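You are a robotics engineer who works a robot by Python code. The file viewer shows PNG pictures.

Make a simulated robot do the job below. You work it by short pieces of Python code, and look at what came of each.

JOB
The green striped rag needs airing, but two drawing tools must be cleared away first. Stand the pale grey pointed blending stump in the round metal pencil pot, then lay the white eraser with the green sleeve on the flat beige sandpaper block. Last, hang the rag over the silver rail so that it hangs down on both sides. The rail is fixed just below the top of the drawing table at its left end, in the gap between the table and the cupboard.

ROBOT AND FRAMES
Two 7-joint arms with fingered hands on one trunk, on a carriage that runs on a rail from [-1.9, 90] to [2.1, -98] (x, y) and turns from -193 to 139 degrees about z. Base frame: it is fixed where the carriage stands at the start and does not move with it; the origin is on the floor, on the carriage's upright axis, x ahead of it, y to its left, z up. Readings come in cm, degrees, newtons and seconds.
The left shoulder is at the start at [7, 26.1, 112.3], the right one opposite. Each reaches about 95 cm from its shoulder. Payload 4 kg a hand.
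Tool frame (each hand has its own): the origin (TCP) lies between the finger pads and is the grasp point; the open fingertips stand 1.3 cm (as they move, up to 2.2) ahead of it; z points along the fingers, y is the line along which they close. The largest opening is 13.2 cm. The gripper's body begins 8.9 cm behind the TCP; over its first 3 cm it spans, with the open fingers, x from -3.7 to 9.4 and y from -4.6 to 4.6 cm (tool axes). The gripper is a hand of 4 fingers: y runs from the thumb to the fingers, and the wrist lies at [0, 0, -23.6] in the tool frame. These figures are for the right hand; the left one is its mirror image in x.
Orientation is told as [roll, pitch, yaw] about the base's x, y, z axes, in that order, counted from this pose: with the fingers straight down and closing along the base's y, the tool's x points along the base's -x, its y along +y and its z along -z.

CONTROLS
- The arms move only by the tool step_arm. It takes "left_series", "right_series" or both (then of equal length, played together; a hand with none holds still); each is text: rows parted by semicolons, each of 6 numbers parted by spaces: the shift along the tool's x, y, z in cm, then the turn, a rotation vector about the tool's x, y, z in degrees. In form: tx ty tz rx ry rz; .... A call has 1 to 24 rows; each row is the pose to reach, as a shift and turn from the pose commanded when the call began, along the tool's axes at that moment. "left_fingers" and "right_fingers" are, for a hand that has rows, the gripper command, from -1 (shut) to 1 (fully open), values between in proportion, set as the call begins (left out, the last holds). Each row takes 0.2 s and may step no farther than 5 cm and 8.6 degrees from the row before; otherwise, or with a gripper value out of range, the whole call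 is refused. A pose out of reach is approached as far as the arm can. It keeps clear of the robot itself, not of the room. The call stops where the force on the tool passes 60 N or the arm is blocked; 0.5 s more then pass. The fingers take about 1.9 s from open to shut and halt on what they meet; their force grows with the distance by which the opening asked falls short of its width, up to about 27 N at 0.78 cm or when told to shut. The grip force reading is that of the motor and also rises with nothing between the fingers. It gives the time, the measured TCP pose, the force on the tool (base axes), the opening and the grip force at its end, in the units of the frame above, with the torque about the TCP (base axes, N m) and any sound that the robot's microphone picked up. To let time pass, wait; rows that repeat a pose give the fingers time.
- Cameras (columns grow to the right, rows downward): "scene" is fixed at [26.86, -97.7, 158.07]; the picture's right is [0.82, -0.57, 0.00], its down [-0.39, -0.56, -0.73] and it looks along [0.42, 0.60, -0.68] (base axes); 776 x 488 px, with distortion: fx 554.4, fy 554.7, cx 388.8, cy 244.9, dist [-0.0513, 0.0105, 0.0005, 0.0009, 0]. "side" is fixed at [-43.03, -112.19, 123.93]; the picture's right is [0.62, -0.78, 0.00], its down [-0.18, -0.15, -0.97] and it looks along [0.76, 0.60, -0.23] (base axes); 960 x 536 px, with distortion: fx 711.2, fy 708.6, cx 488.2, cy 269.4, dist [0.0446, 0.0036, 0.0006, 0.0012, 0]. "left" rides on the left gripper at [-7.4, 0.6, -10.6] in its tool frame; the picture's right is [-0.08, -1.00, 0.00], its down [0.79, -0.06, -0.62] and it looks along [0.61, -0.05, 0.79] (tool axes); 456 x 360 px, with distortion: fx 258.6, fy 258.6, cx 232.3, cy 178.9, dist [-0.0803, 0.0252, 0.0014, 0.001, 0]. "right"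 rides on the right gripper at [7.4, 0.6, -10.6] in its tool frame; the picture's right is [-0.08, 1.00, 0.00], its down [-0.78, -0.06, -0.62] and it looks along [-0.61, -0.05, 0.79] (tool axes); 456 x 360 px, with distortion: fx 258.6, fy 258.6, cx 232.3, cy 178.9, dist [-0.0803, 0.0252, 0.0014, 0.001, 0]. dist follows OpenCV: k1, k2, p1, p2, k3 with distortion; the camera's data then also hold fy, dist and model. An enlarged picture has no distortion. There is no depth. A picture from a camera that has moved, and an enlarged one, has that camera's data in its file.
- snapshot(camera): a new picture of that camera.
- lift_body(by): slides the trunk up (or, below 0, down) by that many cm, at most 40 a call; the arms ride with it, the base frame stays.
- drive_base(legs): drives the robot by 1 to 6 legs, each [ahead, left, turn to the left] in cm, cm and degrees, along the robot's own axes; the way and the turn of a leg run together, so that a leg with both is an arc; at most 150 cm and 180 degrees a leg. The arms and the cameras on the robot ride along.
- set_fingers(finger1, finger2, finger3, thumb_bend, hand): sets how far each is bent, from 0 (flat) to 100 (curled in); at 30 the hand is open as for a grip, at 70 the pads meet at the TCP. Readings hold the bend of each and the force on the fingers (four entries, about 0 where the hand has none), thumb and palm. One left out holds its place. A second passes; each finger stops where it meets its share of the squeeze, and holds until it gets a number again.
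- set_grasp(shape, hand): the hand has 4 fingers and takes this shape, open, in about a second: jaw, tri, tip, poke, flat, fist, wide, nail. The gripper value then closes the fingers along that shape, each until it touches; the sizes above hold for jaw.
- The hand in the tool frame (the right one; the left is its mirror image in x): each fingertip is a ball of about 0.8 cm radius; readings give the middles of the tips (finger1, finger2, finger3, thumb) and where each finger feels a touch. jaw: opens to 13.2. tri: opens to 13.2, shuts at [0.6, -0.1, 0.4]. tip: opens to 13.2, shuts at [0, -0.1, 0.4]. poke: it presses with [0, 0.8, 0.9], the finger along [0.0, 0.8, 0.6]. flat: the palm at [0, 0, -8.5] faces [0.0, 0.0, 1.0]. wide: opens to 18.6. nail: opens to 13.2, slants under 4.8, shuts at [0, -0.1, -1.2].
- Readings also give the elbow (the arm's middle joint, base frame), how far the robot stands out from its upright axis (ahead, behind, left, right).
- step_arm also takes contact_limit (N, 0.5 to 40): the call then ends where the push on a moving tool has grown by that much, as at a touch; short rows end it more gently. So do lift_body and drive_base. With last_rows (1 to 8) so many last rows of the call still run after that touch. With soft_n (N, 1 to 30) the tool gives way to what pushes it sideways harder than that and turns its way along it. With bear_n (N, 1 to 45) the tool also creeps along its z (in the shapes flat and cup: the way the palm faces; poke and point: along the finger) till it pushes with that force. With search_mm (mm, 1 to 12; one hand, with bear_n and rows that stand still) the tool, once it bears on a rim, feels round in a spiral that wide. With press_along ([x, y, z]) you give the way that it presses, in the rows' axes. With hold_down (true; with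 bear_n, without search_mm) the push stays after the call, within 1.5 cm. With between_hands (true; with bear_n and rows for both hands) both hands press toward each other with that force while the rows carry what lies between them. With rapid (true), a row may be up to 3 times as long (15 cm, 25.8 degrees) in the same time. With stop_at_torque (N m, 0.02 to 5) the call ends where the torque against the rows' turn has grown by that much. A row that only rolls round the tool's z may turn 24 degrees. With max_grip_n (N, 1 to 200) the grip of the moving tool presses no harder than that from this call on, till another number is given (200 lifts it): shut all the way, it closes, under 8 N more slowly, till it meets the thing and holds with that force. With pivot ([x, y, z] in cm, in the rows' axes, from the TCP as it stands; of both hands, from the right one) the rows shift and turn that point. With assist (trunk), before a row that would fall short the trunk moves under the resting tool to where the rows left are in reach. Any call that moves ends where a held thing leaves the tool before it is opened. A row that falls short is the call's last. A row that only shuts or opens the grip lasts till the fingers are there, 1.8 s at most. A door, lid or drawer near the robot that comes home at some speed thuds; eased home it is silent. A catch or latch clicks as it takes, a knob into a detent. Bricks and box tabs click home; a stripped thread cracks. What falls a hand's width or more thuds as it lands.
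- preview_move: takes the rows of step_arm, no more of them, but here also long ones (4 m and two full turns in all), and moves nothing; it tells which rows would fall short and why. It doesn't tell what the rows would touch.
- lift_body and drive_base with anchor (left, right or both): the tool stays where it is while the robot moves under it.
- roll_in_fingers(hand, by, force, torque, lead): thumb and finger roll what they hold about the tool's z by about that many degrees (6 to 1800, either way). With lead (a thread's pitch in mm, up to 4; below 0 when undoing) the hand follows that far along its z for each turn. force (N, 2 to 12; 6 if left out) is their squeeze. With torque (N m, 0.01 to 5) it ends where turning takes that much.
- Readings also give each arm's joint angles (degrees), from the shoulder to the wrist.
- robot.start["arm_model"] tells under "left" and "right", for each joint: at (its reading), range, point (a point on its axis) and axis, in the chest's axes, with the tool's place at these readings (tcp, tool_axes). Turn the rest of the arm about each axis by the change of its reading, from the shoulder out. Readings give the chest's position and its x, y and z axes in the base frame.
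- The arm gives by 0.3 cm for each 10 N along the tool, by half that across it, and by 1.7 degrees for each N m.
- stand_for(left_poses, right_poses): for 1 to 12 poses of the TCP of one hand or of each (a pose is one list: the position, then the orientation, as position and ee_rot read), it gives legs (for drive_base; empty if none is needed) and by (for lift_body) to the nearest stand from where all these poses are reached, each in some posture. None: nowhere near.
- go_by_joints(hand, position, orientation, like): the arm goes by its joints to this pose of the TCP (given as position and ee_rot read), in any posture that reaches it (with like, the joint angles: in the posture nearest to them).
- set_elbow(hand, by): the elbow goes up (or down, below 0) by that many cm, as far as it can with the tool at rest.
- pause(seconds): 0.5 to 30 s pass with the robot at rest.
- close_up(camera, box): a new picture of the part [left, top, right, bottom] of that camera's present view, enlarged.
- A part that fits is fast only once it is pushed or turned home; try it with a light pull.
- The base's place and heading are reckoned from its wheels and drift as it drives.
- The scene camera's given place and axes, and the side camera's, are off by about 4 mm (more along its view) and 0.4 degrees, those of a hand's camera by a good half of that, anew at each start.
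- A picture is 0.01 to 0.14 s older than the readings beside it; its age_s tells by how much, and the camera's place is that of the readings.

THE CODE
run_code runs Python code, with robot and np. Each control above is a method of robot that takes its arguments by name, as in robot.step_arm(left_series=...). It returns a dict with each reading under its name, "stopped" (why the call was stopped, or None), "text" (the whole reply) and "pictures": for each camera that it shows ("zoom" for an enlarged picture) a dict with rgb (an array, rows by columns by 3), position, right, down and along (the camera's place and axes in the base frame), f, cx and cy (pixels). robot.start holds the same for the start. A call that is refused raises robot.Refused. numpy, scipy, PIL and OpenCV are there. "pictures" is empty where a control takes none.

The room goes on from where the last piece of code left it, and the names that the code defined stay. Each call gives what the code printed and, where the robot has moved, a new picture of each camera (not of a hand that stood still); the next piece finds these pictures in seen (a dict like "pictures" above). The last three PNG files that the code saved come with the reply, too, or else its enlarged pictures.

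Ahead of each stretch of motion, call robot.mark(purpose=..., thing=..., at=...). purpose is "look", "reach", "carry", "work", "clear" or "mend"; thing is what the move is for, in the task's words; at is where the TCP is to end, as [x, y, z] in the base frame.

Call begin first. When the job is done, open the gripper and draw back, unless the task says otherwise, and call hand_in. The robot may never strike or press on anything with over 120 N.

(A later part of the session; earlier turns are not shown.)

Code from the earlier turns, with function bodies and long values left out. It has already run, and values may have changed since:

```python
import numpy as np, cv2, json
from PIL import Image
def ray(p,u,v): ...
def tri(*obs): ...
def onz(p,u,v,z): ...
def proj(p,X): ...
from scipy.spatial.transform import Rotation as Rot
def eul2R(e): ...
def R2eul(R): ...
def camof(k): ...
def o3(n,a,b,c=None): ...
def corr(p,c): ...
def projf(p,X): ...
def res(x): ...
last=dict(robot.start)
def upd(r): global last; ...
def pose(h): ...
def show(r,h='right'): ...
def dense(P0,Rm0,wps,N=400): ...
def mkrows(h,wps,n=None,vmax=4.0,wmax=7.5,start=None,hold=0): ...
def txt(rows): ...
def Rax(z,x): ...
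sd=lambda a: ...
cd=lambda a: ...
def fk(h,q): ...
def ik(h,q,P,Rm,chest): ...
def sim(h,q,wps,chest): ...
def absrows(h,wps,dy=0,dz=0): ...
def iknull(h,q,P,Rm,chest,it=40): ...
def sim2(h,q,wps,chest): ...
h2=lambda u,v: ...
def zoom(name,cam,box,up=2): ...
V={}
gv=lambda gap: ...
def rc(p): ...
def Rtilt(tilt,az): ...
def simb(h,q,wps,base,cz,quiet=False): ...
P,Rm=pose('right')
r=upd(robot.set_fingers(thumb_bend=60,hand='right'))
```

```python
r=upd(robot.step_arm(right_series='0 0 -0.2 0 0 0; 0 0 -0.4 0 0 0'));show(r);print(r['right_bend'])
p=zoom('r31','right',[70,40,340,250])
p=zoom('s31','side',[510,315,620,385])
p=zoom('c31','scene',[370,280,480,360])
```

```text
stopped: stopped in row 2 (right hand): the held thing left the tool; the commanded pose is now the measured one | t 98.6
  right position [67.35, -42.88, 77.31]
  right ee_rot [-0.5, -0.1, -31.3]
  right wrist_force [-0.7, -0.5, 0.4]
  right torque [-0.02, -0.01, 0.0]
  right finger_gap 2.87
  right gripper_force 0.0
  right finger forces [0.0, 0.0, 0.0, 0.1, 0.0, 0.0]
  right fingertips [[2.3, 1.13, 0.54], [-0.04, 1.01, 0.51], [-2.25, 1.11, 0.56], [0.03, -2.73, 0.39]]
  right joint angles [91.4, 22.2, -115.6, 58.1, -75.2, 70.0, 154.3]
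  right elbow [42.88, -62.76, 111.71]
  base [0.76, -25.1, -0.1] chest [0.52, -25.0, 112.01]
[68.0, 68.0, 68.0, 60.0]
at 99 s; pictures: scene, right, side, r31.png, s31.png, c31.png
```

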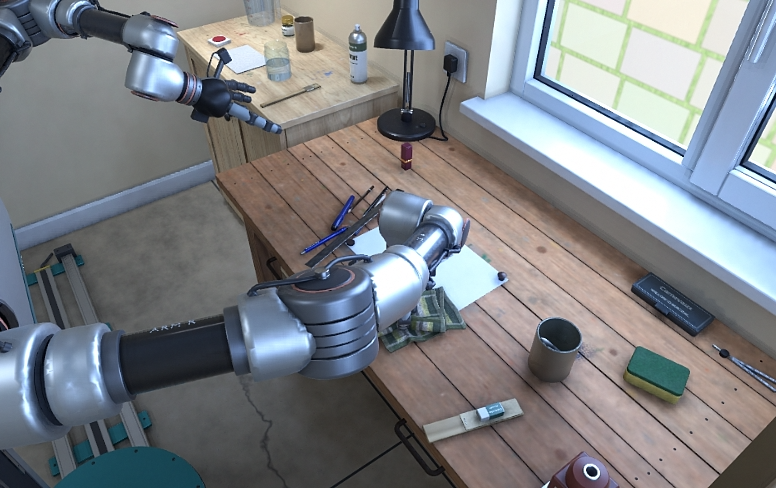

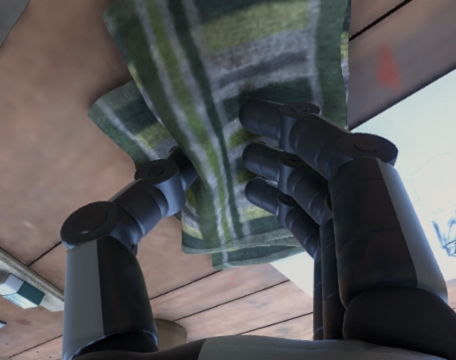

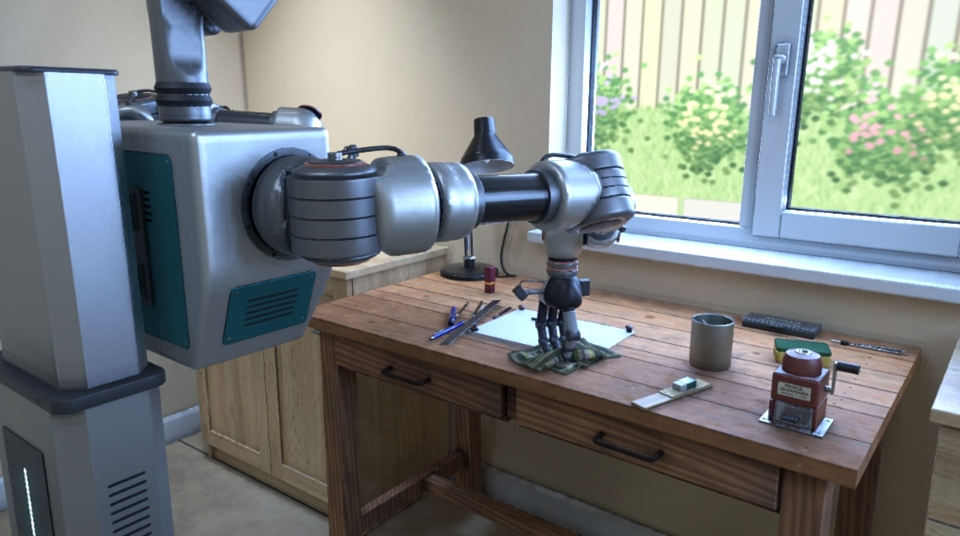

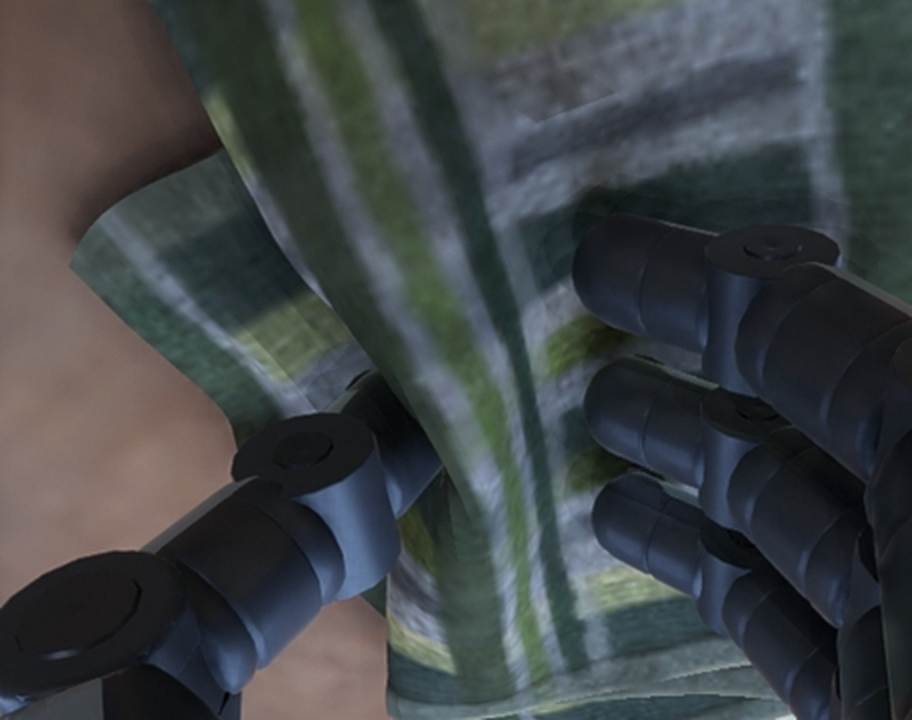

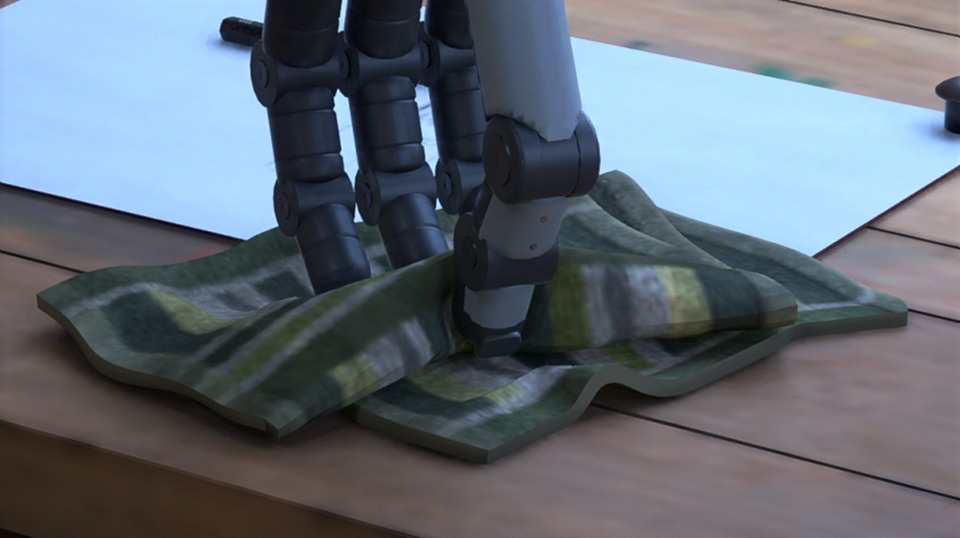

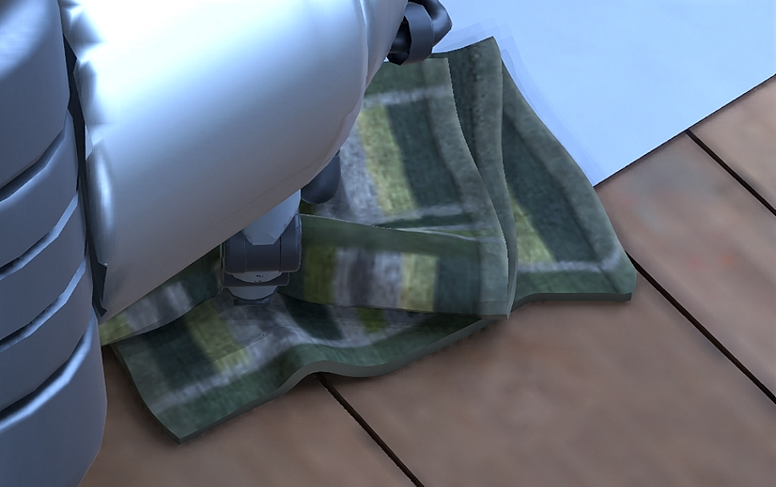

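```python
r=upd(robot.step_arm(right_series='0 0 0 0 0 0; 0 0 0 0 0 0; 0 0 0 0 0 0; 0 0 0 0 0 0',right_fingers=-1,max_grip_n=16));show(r);print(r['right_bend'])
p=zoom('r32a','right',[70,40,340,250])
P,Rm=pose('right')
robot.mark(purpose='carry',thing='green striped rag to the silver rail',at=[67,-42,85])
r=upd(robot.step_arm(right_series=txt(mkrows('right',[(P+[0.3,1.0,7],Rm)],n=7))));show(r);print(r['right_bend'])
p=zoom('r32','right',[70,40,340,250])
p=zoom('s32','side',[495,290,635,385])
```

```text
stopped: None | t 100.3
  right position [67.35, -42.87, 77.31]
  right ee_rot [-0.5, 0.0, -31.3]
  right wrist_force [-0.5, 0.5, 0.5]
  right torque [0.03, 0.02, -0.04]
  right finger_gap 0.0
  right gripper_force 15.8
  right finger forces [0.0, 0.0, 0.0, 0.0, 0.0, 0.1]
  right fingertips [[2.29, -0.75, 0.2], [-0.01, 0.71, 0.82], [-2.32, -0.57, 0.2], [-0.03, -1.08, 0.36]]
  right joint angles [91.4, 22.2, -115.6, 58.1, -75.2, 70.0, 154.3]
  right elbow [42.88, -62.76, 111.71]
  base [0.76, -25.1, -0.1] chest [0.51, -25.0, 112.01]
[76.0, 69.0, 76.0, 68.0]
stopped: None | t 102.5
  right position [67.73, -41.73, 84.45]
  right ee_rot [-0.2, 0.0, -31.3]
  right wrist_force [0.0, 0.9, -0.3]
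  right torque [0.01, 0.01, 0.0]
  right finger_gap 0.0
  right gripper_force 16.2
  right finger forces [0.0, 0.0, 0.1, 0.0, 0.1, 0.1]
  right fingertips [[2.38, -0.75, 0.1], [-0.04, 0.82, 0.79], [-2.29, -0.72, 0.19], [0.01, -0.96, 0.18]]
  right joint angles [97.1, 22.1, -113.7, 59.5, -73.4, 75.9, 155.2]
  right elbow [42.96, -62.59, 115.35]
  base [0.76, -25.1, -0.1] chest [0.52, -25.0, 112.01]
[77.0, 68.0, 76.0, 69.0]
at 103 s; pictures: scene, right, side, r32a.png, r32.png, s32.png
```

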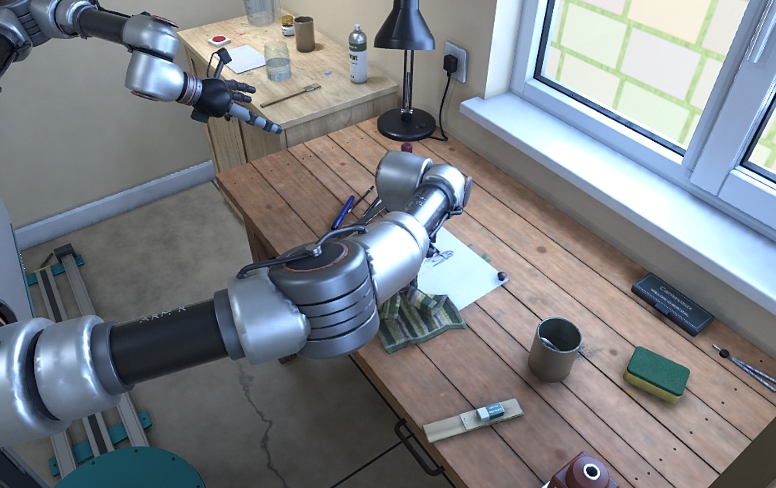

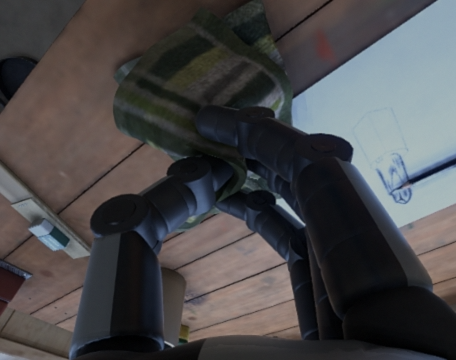

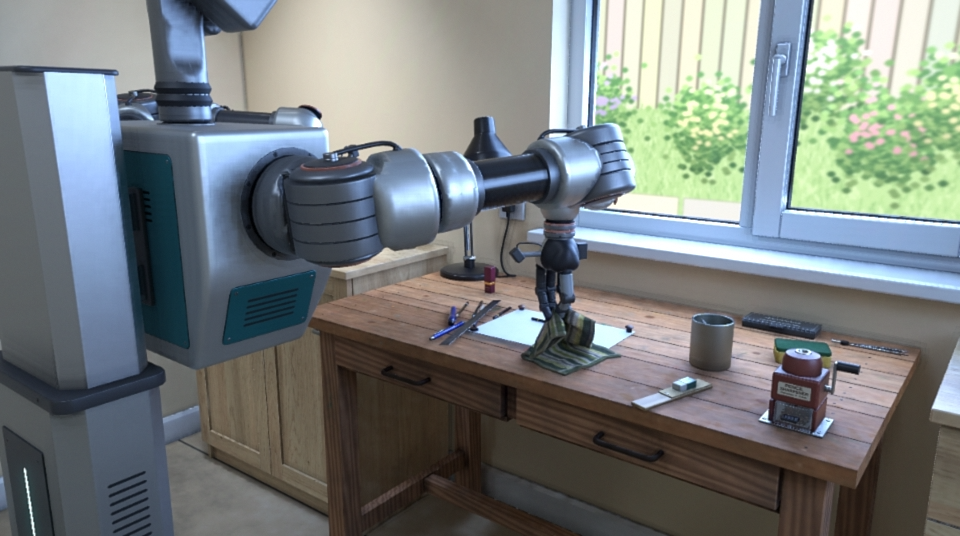

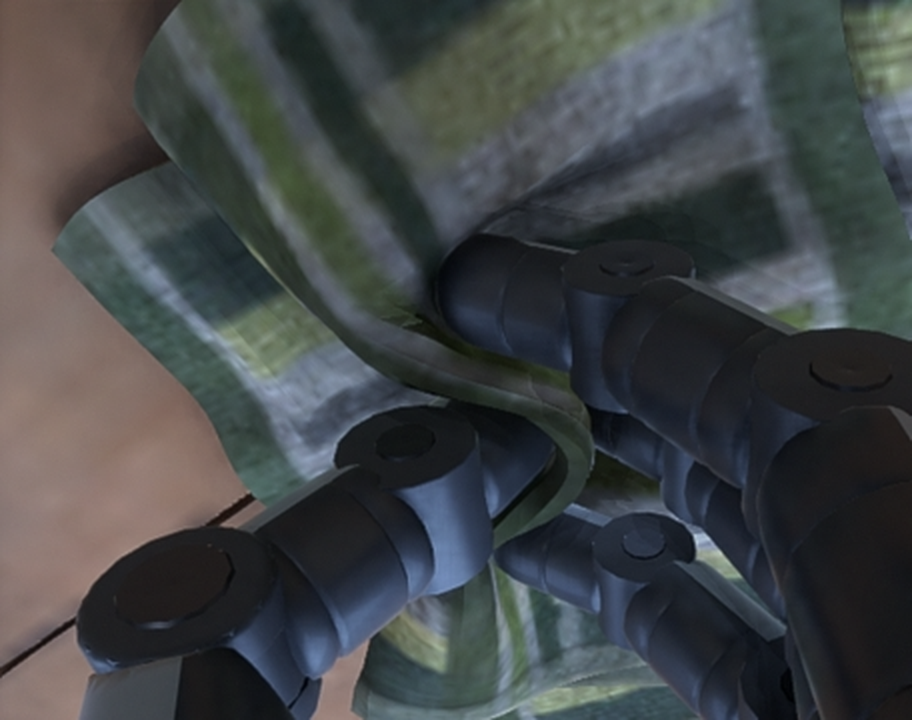

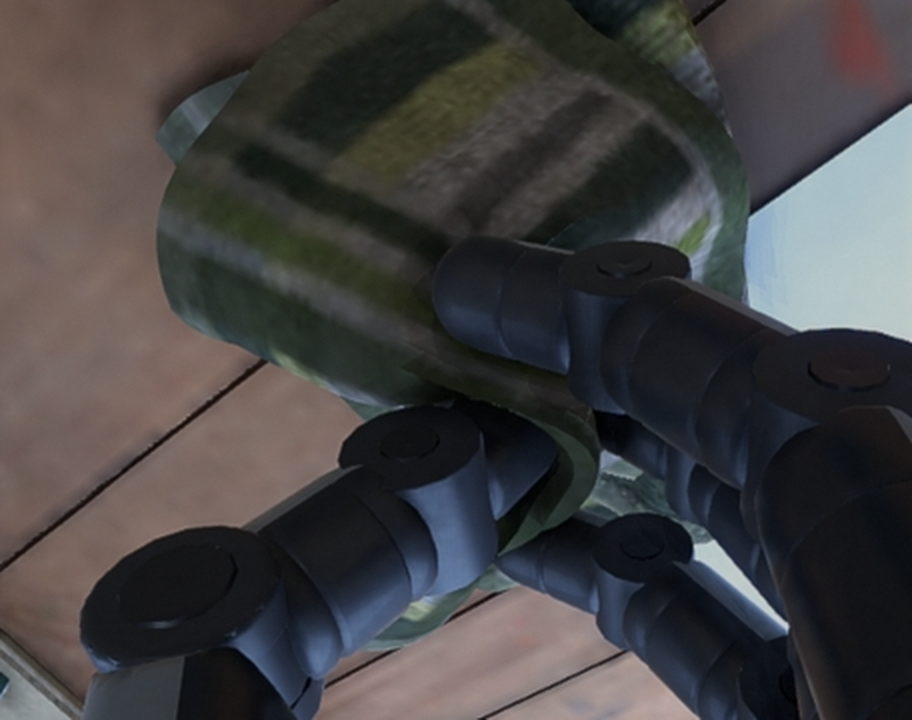

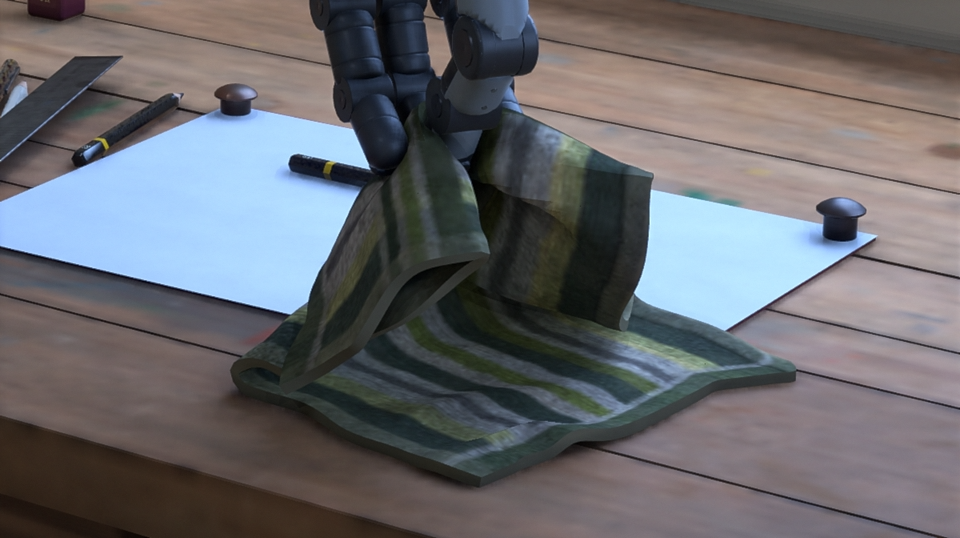

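```python
r=upd(robot.set_fingers(finger1=66,finger3=66,hand='right'));show(r);print(r['right_bend'])
p=zoom('r33','right',[70,0,340,250])
p=zoom('s33','side',[495,290,635,385])
```

```text
stopped: None | t 103.9
  right position [67.73, -41.72, 84.43]
  right ee_rot [-0.4, 0.0, -31.3]
  right wrist_force [0.7, -1.1, 0.8]
  right torque [0.0, 0.02, -0.02]
  right finger_gap 1.33
  right gripper_force 0.1
  right finger forces [0.0, 0.0, 0.0, 0.0, 0.0, 0.1]
  right fingertips [[2.27, 0.7, 0.43], [-0.04, 0.82, 0.79], [-2.35, 0.97, 0.4], [0.01, -0.96, 0.18]]
  right joint angles [97.1, 22.0, -113.7, 59.5, -73.4, 75.9, 155.2]
  right elbow [42.82, -62.34, 115.14]
  base [0.76, -25.1, -0.1] chest [0.52, -25.0, 112.01]
[71.0, 68.0, 69.0, 69.0]
at 104 s; pictures: scene, right, side, r33.png, s33.png
```

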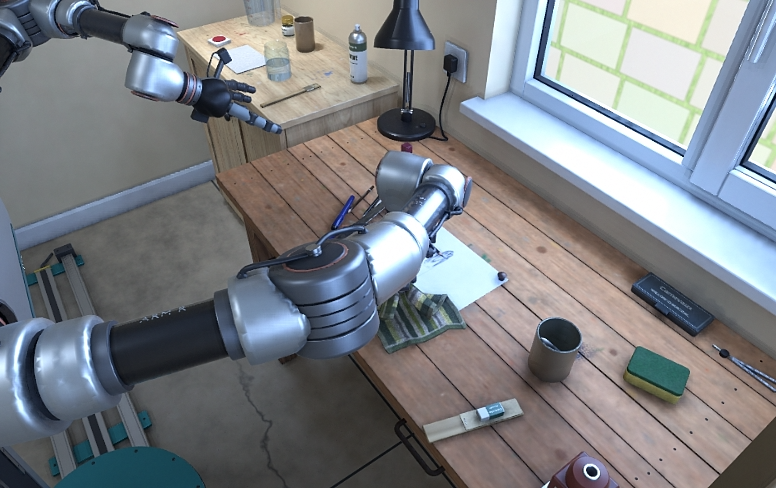

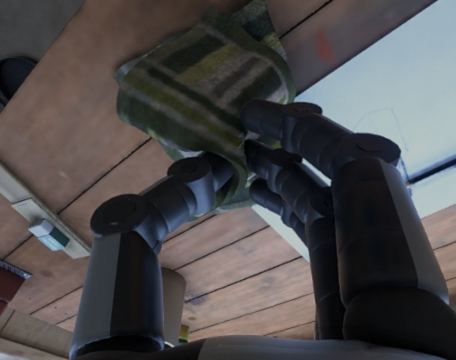

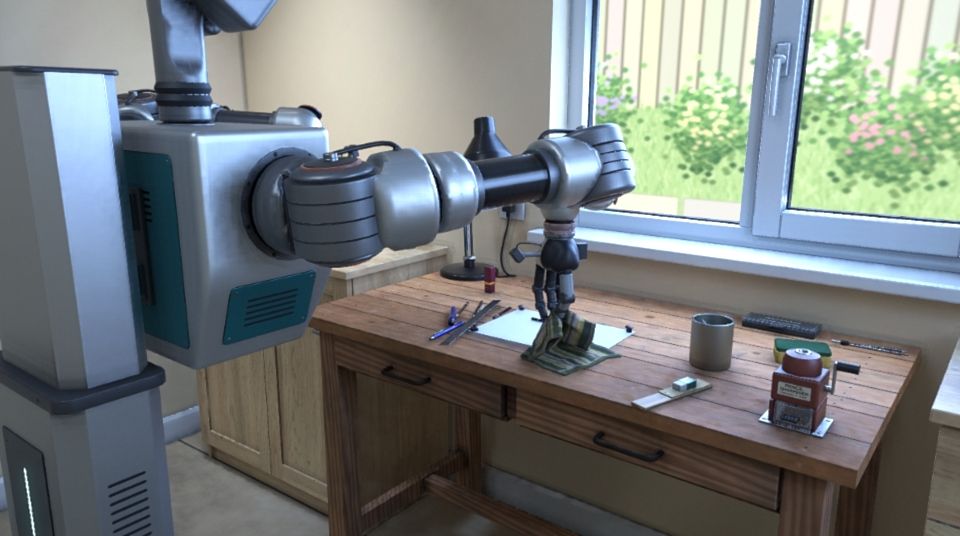

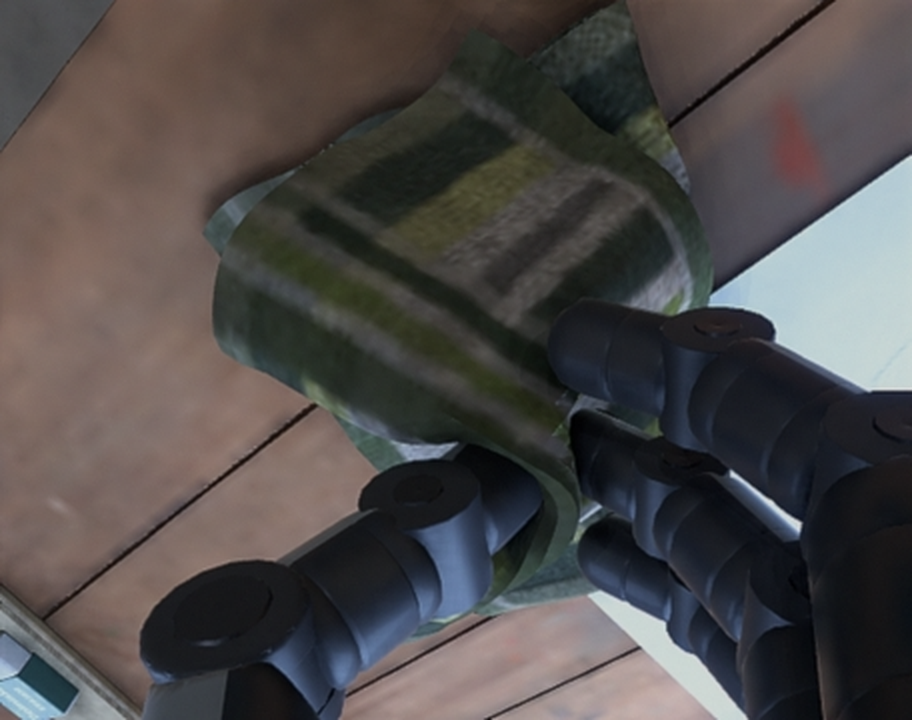

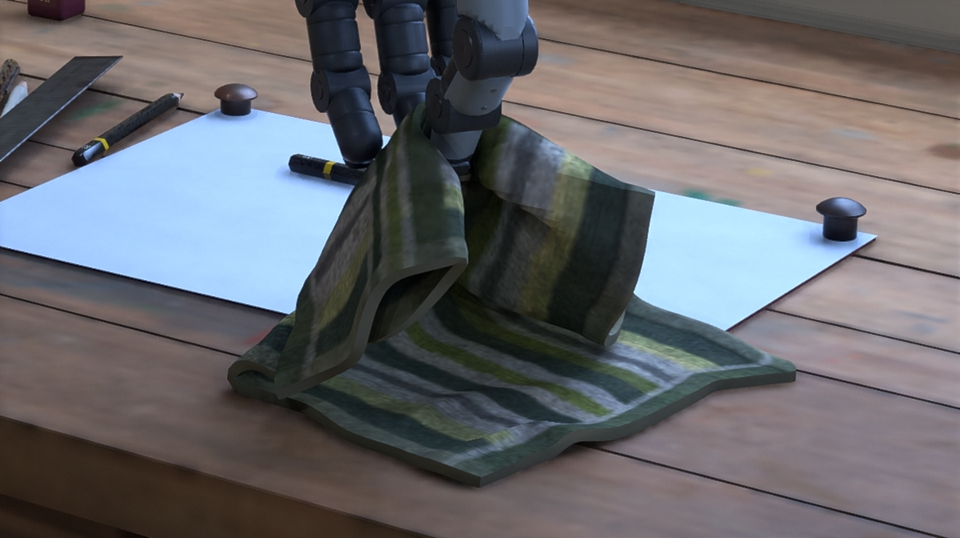

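```python
r=upd(robot.set_fingers(finger2=78,thumb_bend=74,hand='right'));show(r);print(r['right_bend'])
p=zoom('r34','right',[120,80,320,240])
```

```text
stopped: None | t 105.2
  right position [67.73, -41.72, 84.43]
  right ee_rot [-0.4, 0.0, -31.3]
  right wrist_force [-0.2, 0.2, 0.2]
  right torque [0.02, 0.02, 0.04]
  right finger_gap 1.64
  right gripper_force 0.1
  right finger forces [0.1, 0.0, 0.0, 0.0, 0.0, 0.0]
  right fingertips [[2.34, 1.49, 0.52], [-0.05, 1.19, 0.81], [-2.31, 1.41, 0.47], [0.02, -0.61, 0.22]]
  right joint angles [97.1, 22.0, -113.7, 59.5, -73.4, 75.9, 155.2]
  right elbow [42.82, -62.34, 115.14]
  base [0.76, -25.1, -0.1] chest [0.52, -25.0, 112.01]
[66.0, 66.0, 66.0, 71.0]
at 105 s; pictures: scene, side, r34.png
```

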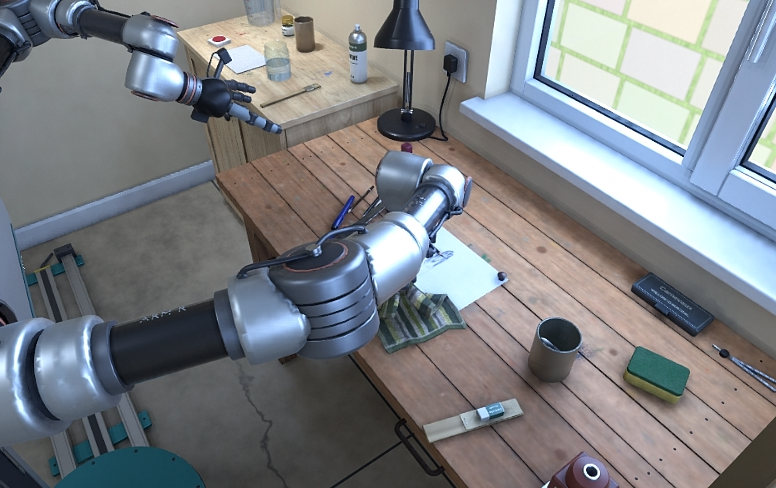

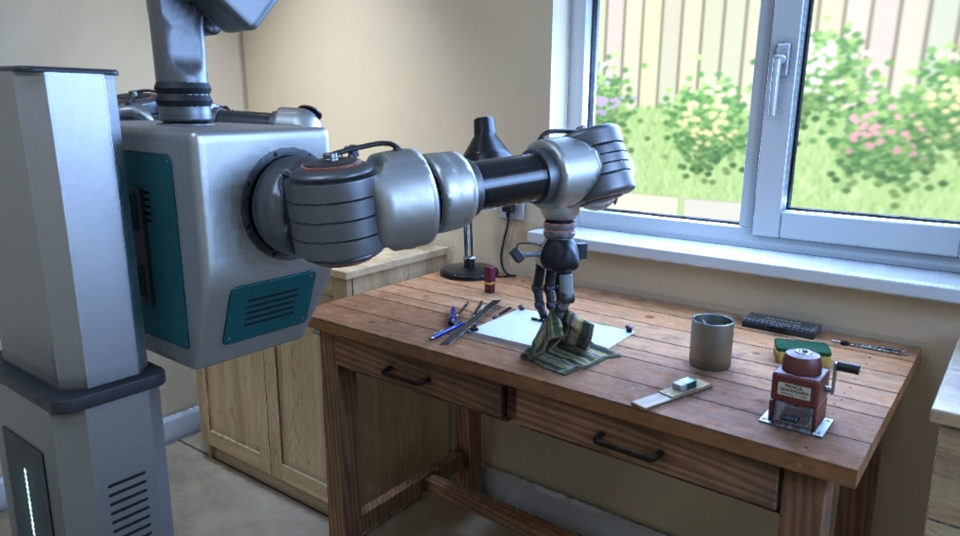

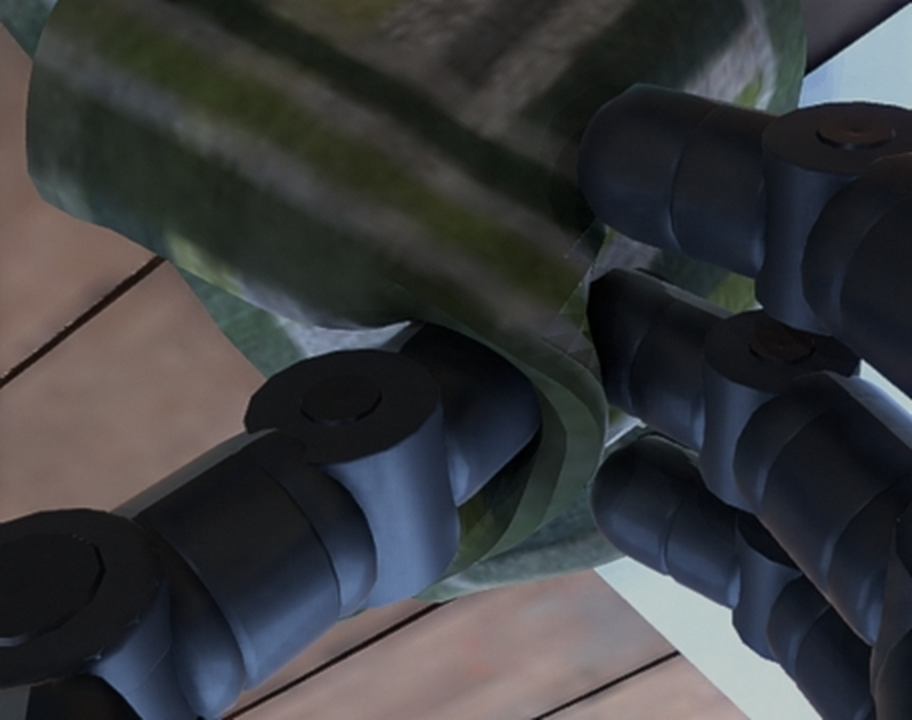

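```python
P,Rm=pose('right')
rows=mkrows('right',[([68,-41,94],eul2R([0,0,-22])),([69,-39,102],eul2R([0,0,0]))],vmax=2.2,wmax=4.5)
pv=robot.preview_move(right_series=txt(rows))['text'];print(len(rows),pv)
if 'every row' in pv:
    robot.mark(purpose='carry',thing='green striped rag to the silver rail',at=[69,-39,102])
    r=upd(robot.step_arm(right_series=txt(rows)));show(r);print(r['right_bend'])
    p=zoom('s35','side',[440,190,680,385])
    p=zoom('c35','scene',[300,150,520,360])
    p=zoom('r35','right',[70,0,340,250])
```

```text
12 every row is in reach
right fingertips at the last pose, as now bent (base frame): [[66.6, -37.6, 101.3], [68.9, -37.9, 101.0], [71.2, -37.7, 101.3], [68.9, -39.7, 101.6]]
stopped: None | t 108.1
  right position [69.0, -39.24, 101.84]
  right ee_rot [0.1, 0.2, 0.0]
  right wrist_force [-0.3, -0.1, -0.9]
  right torque [-0.01, -0.03, 0.0]
  right finger_gap 1.64
  right gripper_force 0.0
  right finger forces [0.0, 0.1, 0.0, 0.1, 0.1, 0.0]
  right fingertips [[2.34, 1.49, 0.52], [-0.05, 1.19, 0.81], [-2.31, 1.41, 0.47], [0.02, -0.61, 0.22]]
  right joint angles [108.2, 16.9, -106.8, 49.8, -69.4, 92.9, 120.8]
  right elbow [42.35, -59.03, 122.63]
  base [0.76, -25.1, -0.1] chest [0.53, -25.0, 112.01]
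[66.0, 67.0, 66.0, 71.0]
at 110 s; pictures: scene, right, side, s35.png, c35.png, r35.png
```

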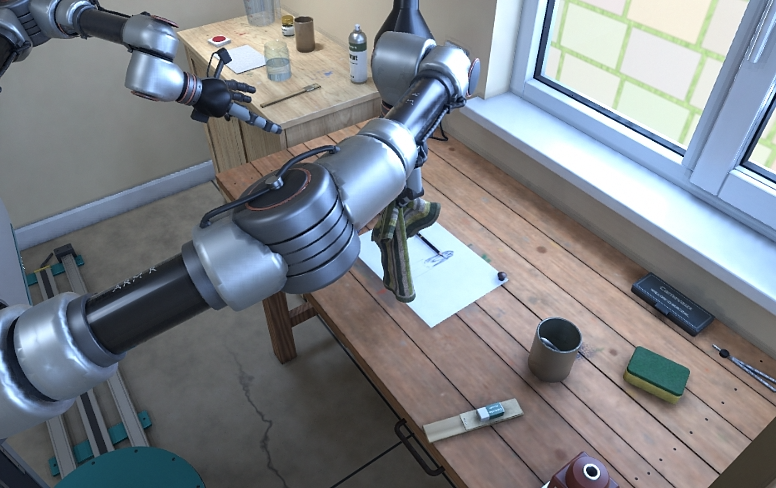

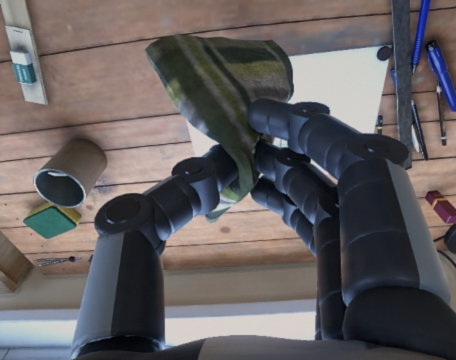

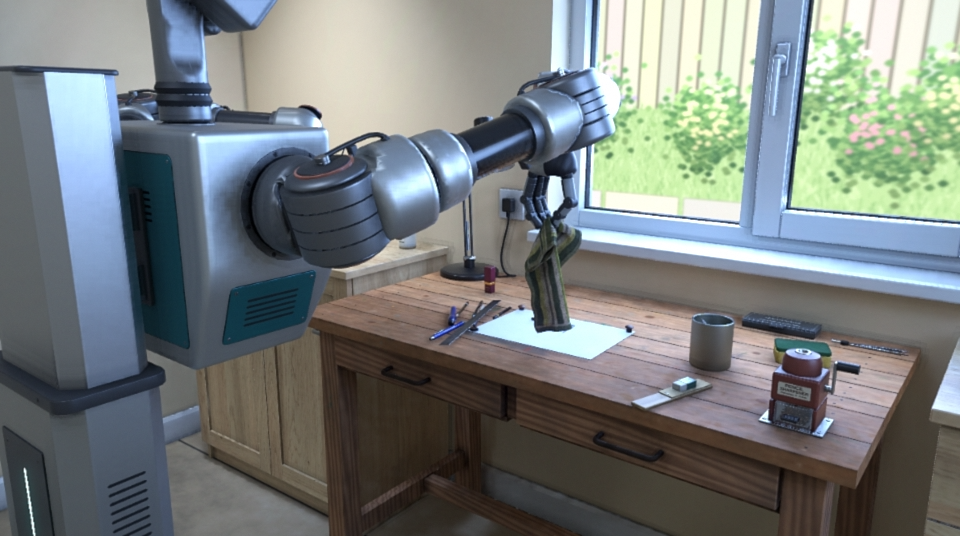

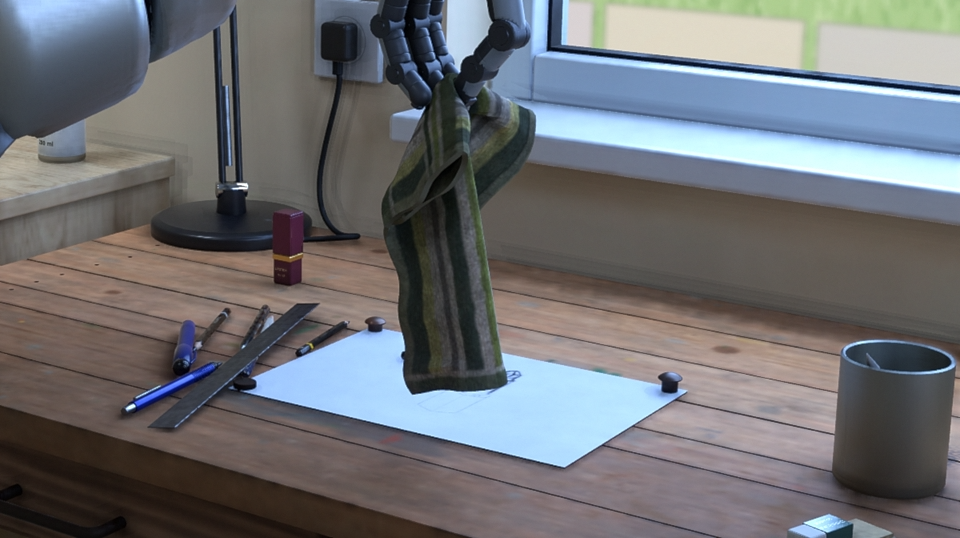

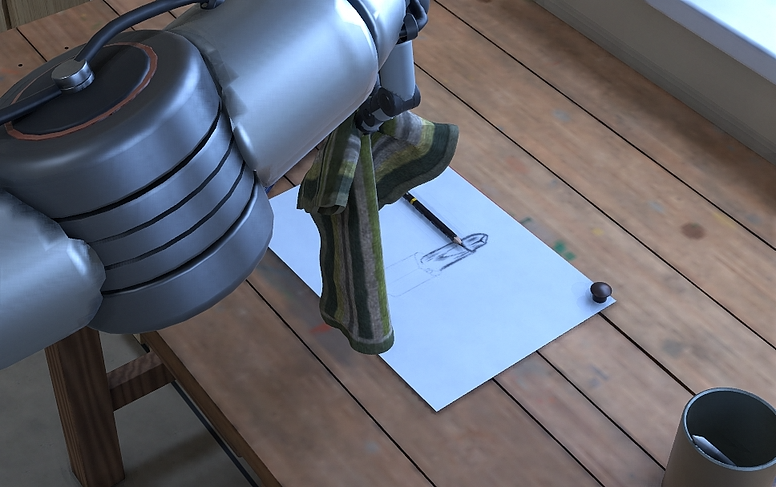

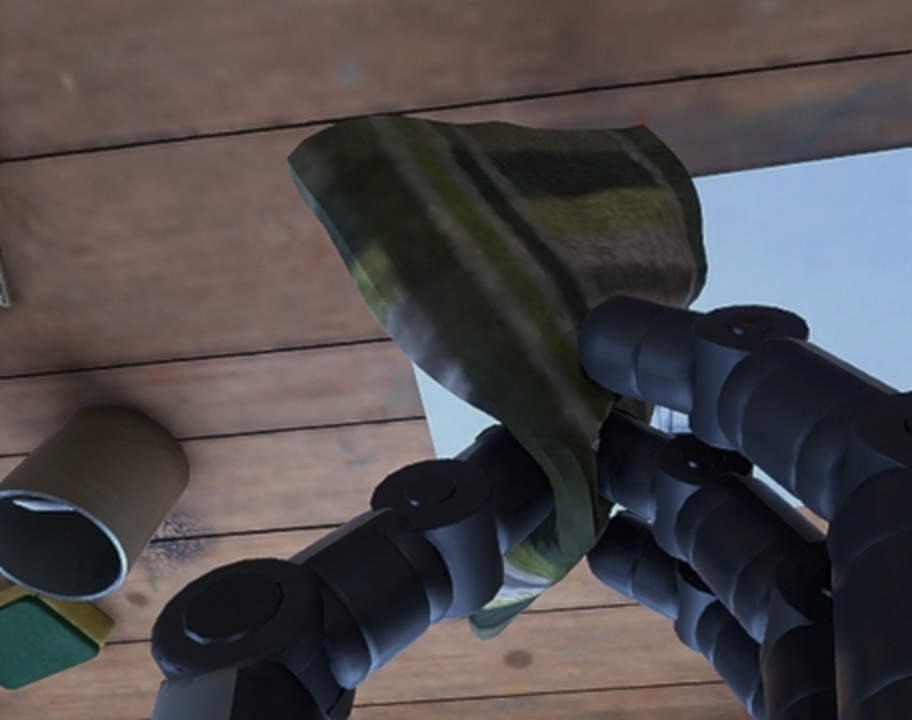

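```python
p=zoom('s36','side',[450,205,670,340])
p=zoom('c36','scene',[320,185,510,310])
a,b=V['c36'],V['s36']
print(tri((V['c35'],323,318),(V['s35'],410,390)),tri((V['c35'],390,346),(V['s35'],506,382)),tri((V['c35'],360,352),(V['s35'],440,390)))
print(tri((V['c35'],459,126),(V['s35'],535,110)),tri((V['c35'],346,204),(V['s35'],469,155)),tri((V['c35'],298,207),(V['s35'],393,220)))
```

```text
(array([ 66.38, -37.17,  79.98]), [0.0, 0.0]) (array([ 68.39, -43.82,  81.44]), [0.03, 0.03]) (array([ 66.46, -40.87,  80.22]), [1.11, 1.11])
(array([ 75.46, -41.46,  99.28]), [0.2, 0.2]) (array([ 64.57, -42.89,  98.01]), [0.08, 0.08]) (array([ 64.71, -36.52,  92.68]), [0.11, 0.11])
at 112 s; pictures: s36.png, c36.png
```

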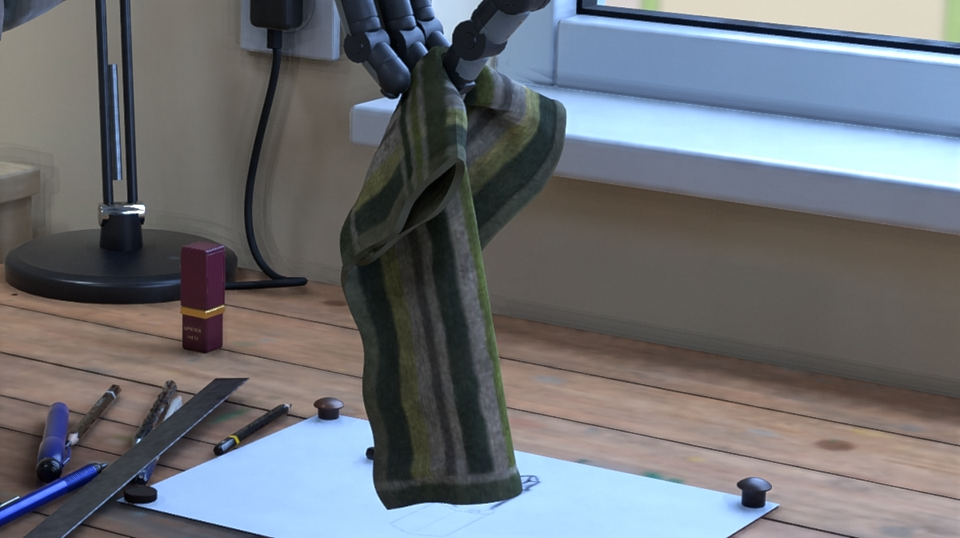

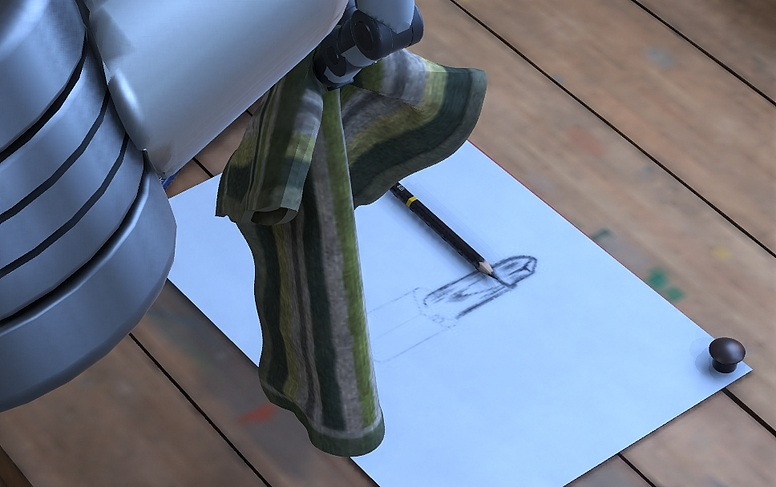

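```python
def leftpose(cam,target,zhint):
    # tool frame whose left camera sits at cam and looks at target; zhint picks the roll
    a=np.array(target,float)-cam;a/=np.linalg.norm(a)
    dn=-(np.array(zhint,float)-a*(a@zhint));dn/=np.linalg.norm(dn)
    rt=np.cross(dn,a)
    Ct=np.array([[-0.078,-0.997,0.0],[0.785,-0.061,-0.617],[0.615,-0.048,0.787]]).T
    U,_,Vt=np.linalg.svd(np.c_[rt,dn,a]@Ct.T);Rm=U@Vt
    return np.array(cam,float)-Rm@[-7.4,0.6,-10.6],Rm
by=-25.1
for zh in([0,-1,-0.2],[0,-1,0.6],[0,-1,-1],[0,-0.3,1]):
    Pl,Rl=leftpose([34,by-2,90],[70,by-16,76],np.array(zh,float))
    print(zh,Pl.round(1),R2eul(Rl).round(0),'wrist',(Pl-23.6*Rl[:,2]).round(0),'turn',np.degrees(Rot.from_matrix(pose('left')[1].T@Rl).magnitude()).round(0))
    simb('left',np.array(last['left_joint angles']),[(Pl,Rl)],[0.5,-25,0],112)
    print(robot.preview_move(left_series=txt(mkrows('left',[(Pl,Rl)])))['text'].split('\n')[0])
```

```text
[0, -1, -0.2] [ 45.1 -32.1  85.5] [  72.   -5. -150.] wrist [ 34. -12.  93.] turn 123.0
   [ 45. -32.  86.] [  44.   36.  -68.  125. -152.   35. -147.] err 0.0 0.0 elbow [30. 21. 90.]
every row is in reach
[0, -1, 0.6] [ 45.2 -32.1  86. ] [  95.  -36. -144.] wrist [ 30. -14.  84.] turn 90.0
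   [ 45. -32.  86.] [   6.   24.  -42.  118. -148.   11. -153.] err 0.0 0.0 elbow [13. 14. 77.]
every row is in reach
[0, -1, -1] [ 45.  -31.9  85.2] [  46.   19. -166.] wrist [ 36. -17. 100.] turn 156.0
   [ 45. -32.  85.] [  93.   24. -106.  124. -141.   45. -140.] err 0.0 0.0 elbow [ 43.  14. 113.]
every row is in reach
[0, -0.3, 1] [ 45.5 -31.8  86.2] [ 131.  -64. -160.] wrist [ 26. -20.  79.] turn 64.0
   [ 45. -32.  86.] [  -8.   10.  -40.  108. -137.  -15. -153.] err 0.0 0.0 elbow [ 5.  5. 75.]
left hand would fall short: row 5, 6, 7, 8, 9, 10, 11, 12, 13 (row 5: joint 5 at its end (1 is at the shoulder); short by 3.3 cm and 5.0 degrees; another posture of the arm reaches the last pose; with assist the robot looks for a place from which the rows are in reach)
at 112 s; pictures: scene, side
```

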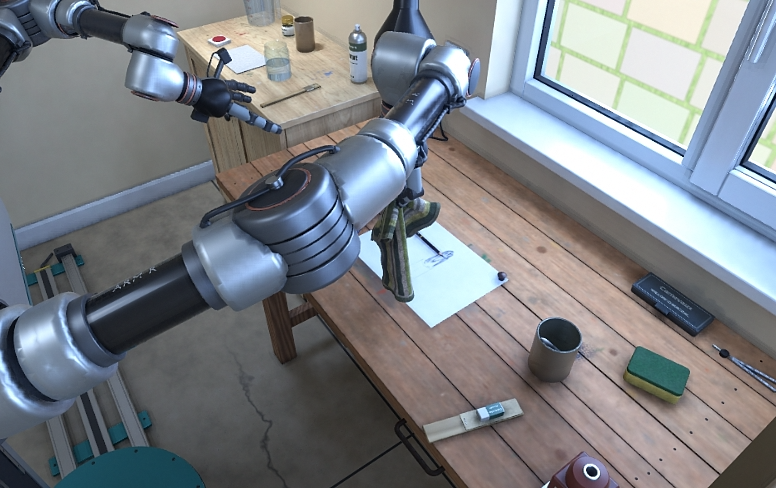

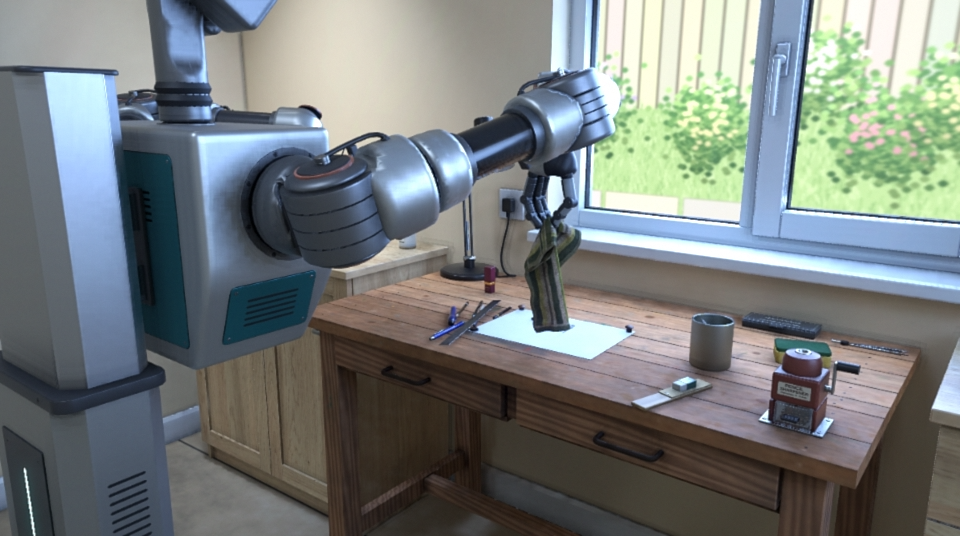

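```python
Pl,Rl=leftpose([36,by+1,91],[70,by-6,79],np.array([0,-1,-0.3]))
print(Pl,R2eul(Rl),Pl-23.6*Rl[:,2])
rows=mkrows('left',[(Pl,Rl)])
pv=robot.preview_move(left_series=txt(rows))['text'];print(len(rows),pv)
if 'every row' in pv:
    robot.mark(purpose='look',thing='green striped rag and the slot at the silver rail',at=list(Pl))
    r=upd(robot.step_arm(left_series=txt(rows)));show(r,'left')
    print(proj(robot.snapshot(camera='left')['pictures']['left'],[69,-40,90]))
```

```text
[ 47.77171587 -27.21166217  86.61545167] [  67.43451089    1.81847291 -143.08548017] [34.4524386  -9.95988326 95.66713535]
19 every row is in reach
left fingertips at the last pose, as now bent (base frame): [[47.8, -31.4, 93.2], [49.7, -30.0, 93.3], [51.5, -28.6, 93.3], [46.5, -25.1, 79.5]]
stopped: None | t 116.2
  left position [47.91, -27.26, 86.65]
  left ee_rot [67.5, 2.0, -143.0]
  left wrist_force [-0.4, -0.5, 0.2]
  left torque [0.04, 0.0, 0.01]
  left finger_gap 13.2
  left gripper_force 0.1
  left finger forces [0.0, 0.0, 0.0, 0.0, 0.1, 0.1]
  left fingertips [[-2.34, 7.43, 0.46], [-0.02, 7.41, 0.5], [2.33, 7.45, 0.5], [-0.11, -7.61, 0.45]]
  left joint angles [50.0, 40.9, -69.1, 130.4, -156.1, 45.3, -140.8]
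  left elbow [31.35, 23.39, 93.57]
  base [0.76, -25.1, -0.1] chest [0.51, -24.99, 112.01]
[138.2 130.2]
at 116 s; pictures: scene, left, side
```

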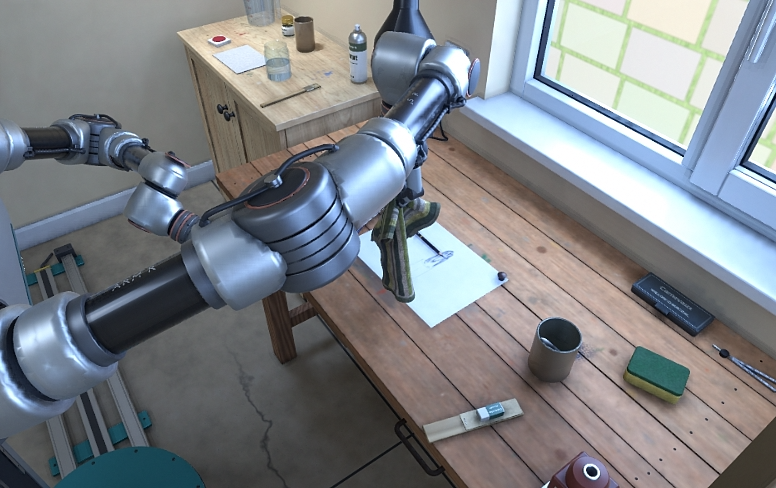

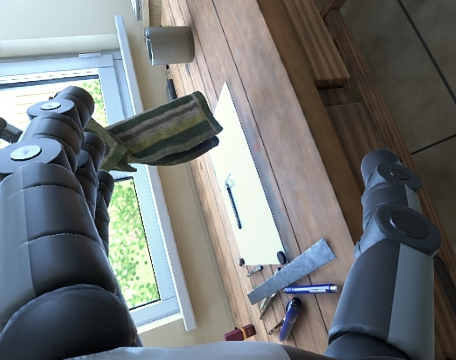

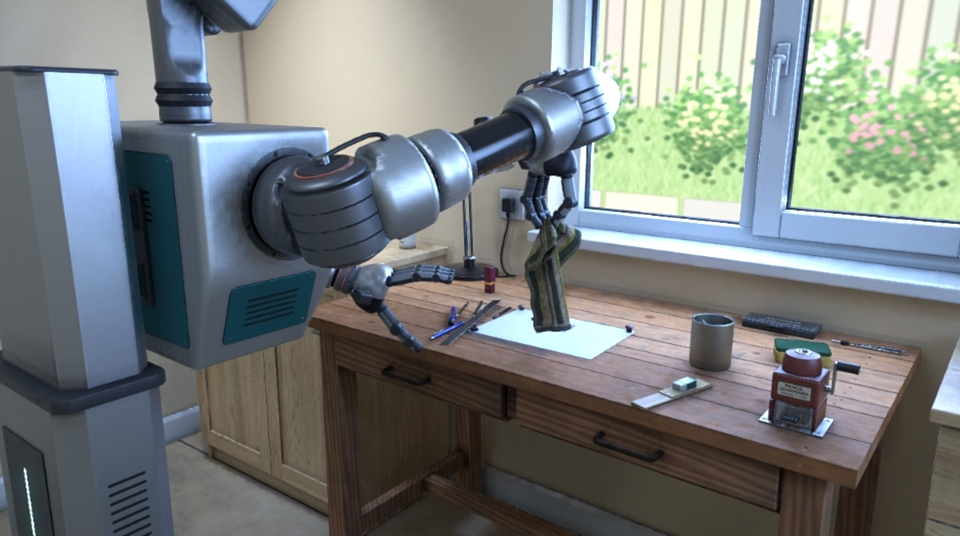

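```python
def upright(name,p,center,f=1500,size=(900,800)):
    a=np.array(center,float)-p['position'];a/=np.linalg.norm(a)
    rt=np.cross(a,[0,0,1.]);rt/=np.linalg.norm(rt);dn=np.cross(a,rt)
    q={'position':np.array(p['position']),'right':rt,'down':dn,'along':a,'f':f,'cx':size[0]/2,'cy':size[1]/2}
    Kq=np.array([[f,0,q['cx']],[0,f,q['cy']],[0,0,1]]);Kp=np.array([[p['f'],0,p['cx']],[0,p['f'],p['cy']],[0,0,1]])
    H=Kp@np.array([p['right'],p['down'],p['along']])@np.c_[rt,dn,a]@np.linalg.inv(Kq)
    im=cv2.warpPerspective(p['rgb'],H,size,flags=cv2.INTER_CUBIC|cv2.WARP_INVERSE_MAP)
    im=(255*(im/255.)**0.75).astype(np.uint8);q['rgb']=im;Image.fromarray(im).save(name+'.png');V[name]=q;return q
def lookL(name,center,half=14,size=(900,800)):
    s=robot.snapshot(camera='left')['pictures']['left'];u,v=proj(s,center);d=np.linalg.norm(np.array(center)-s['position']);h=258.6*half/d
    box=[int(max(0,u-1.25*h)),int(max(0,v-h)),int(min(456,u+1.25*h)),int(min(360,v+h))]
    p=robot.close_up(camera='left',box=box)['pictures']['zoom']
    return upright(name,p,center,f=size[1]/2/(half*1.1)*d,size=size)
q=lookL('l37',[69,-39,88],half=11)
```

```text
at 117 s; pictures: l37.png
```

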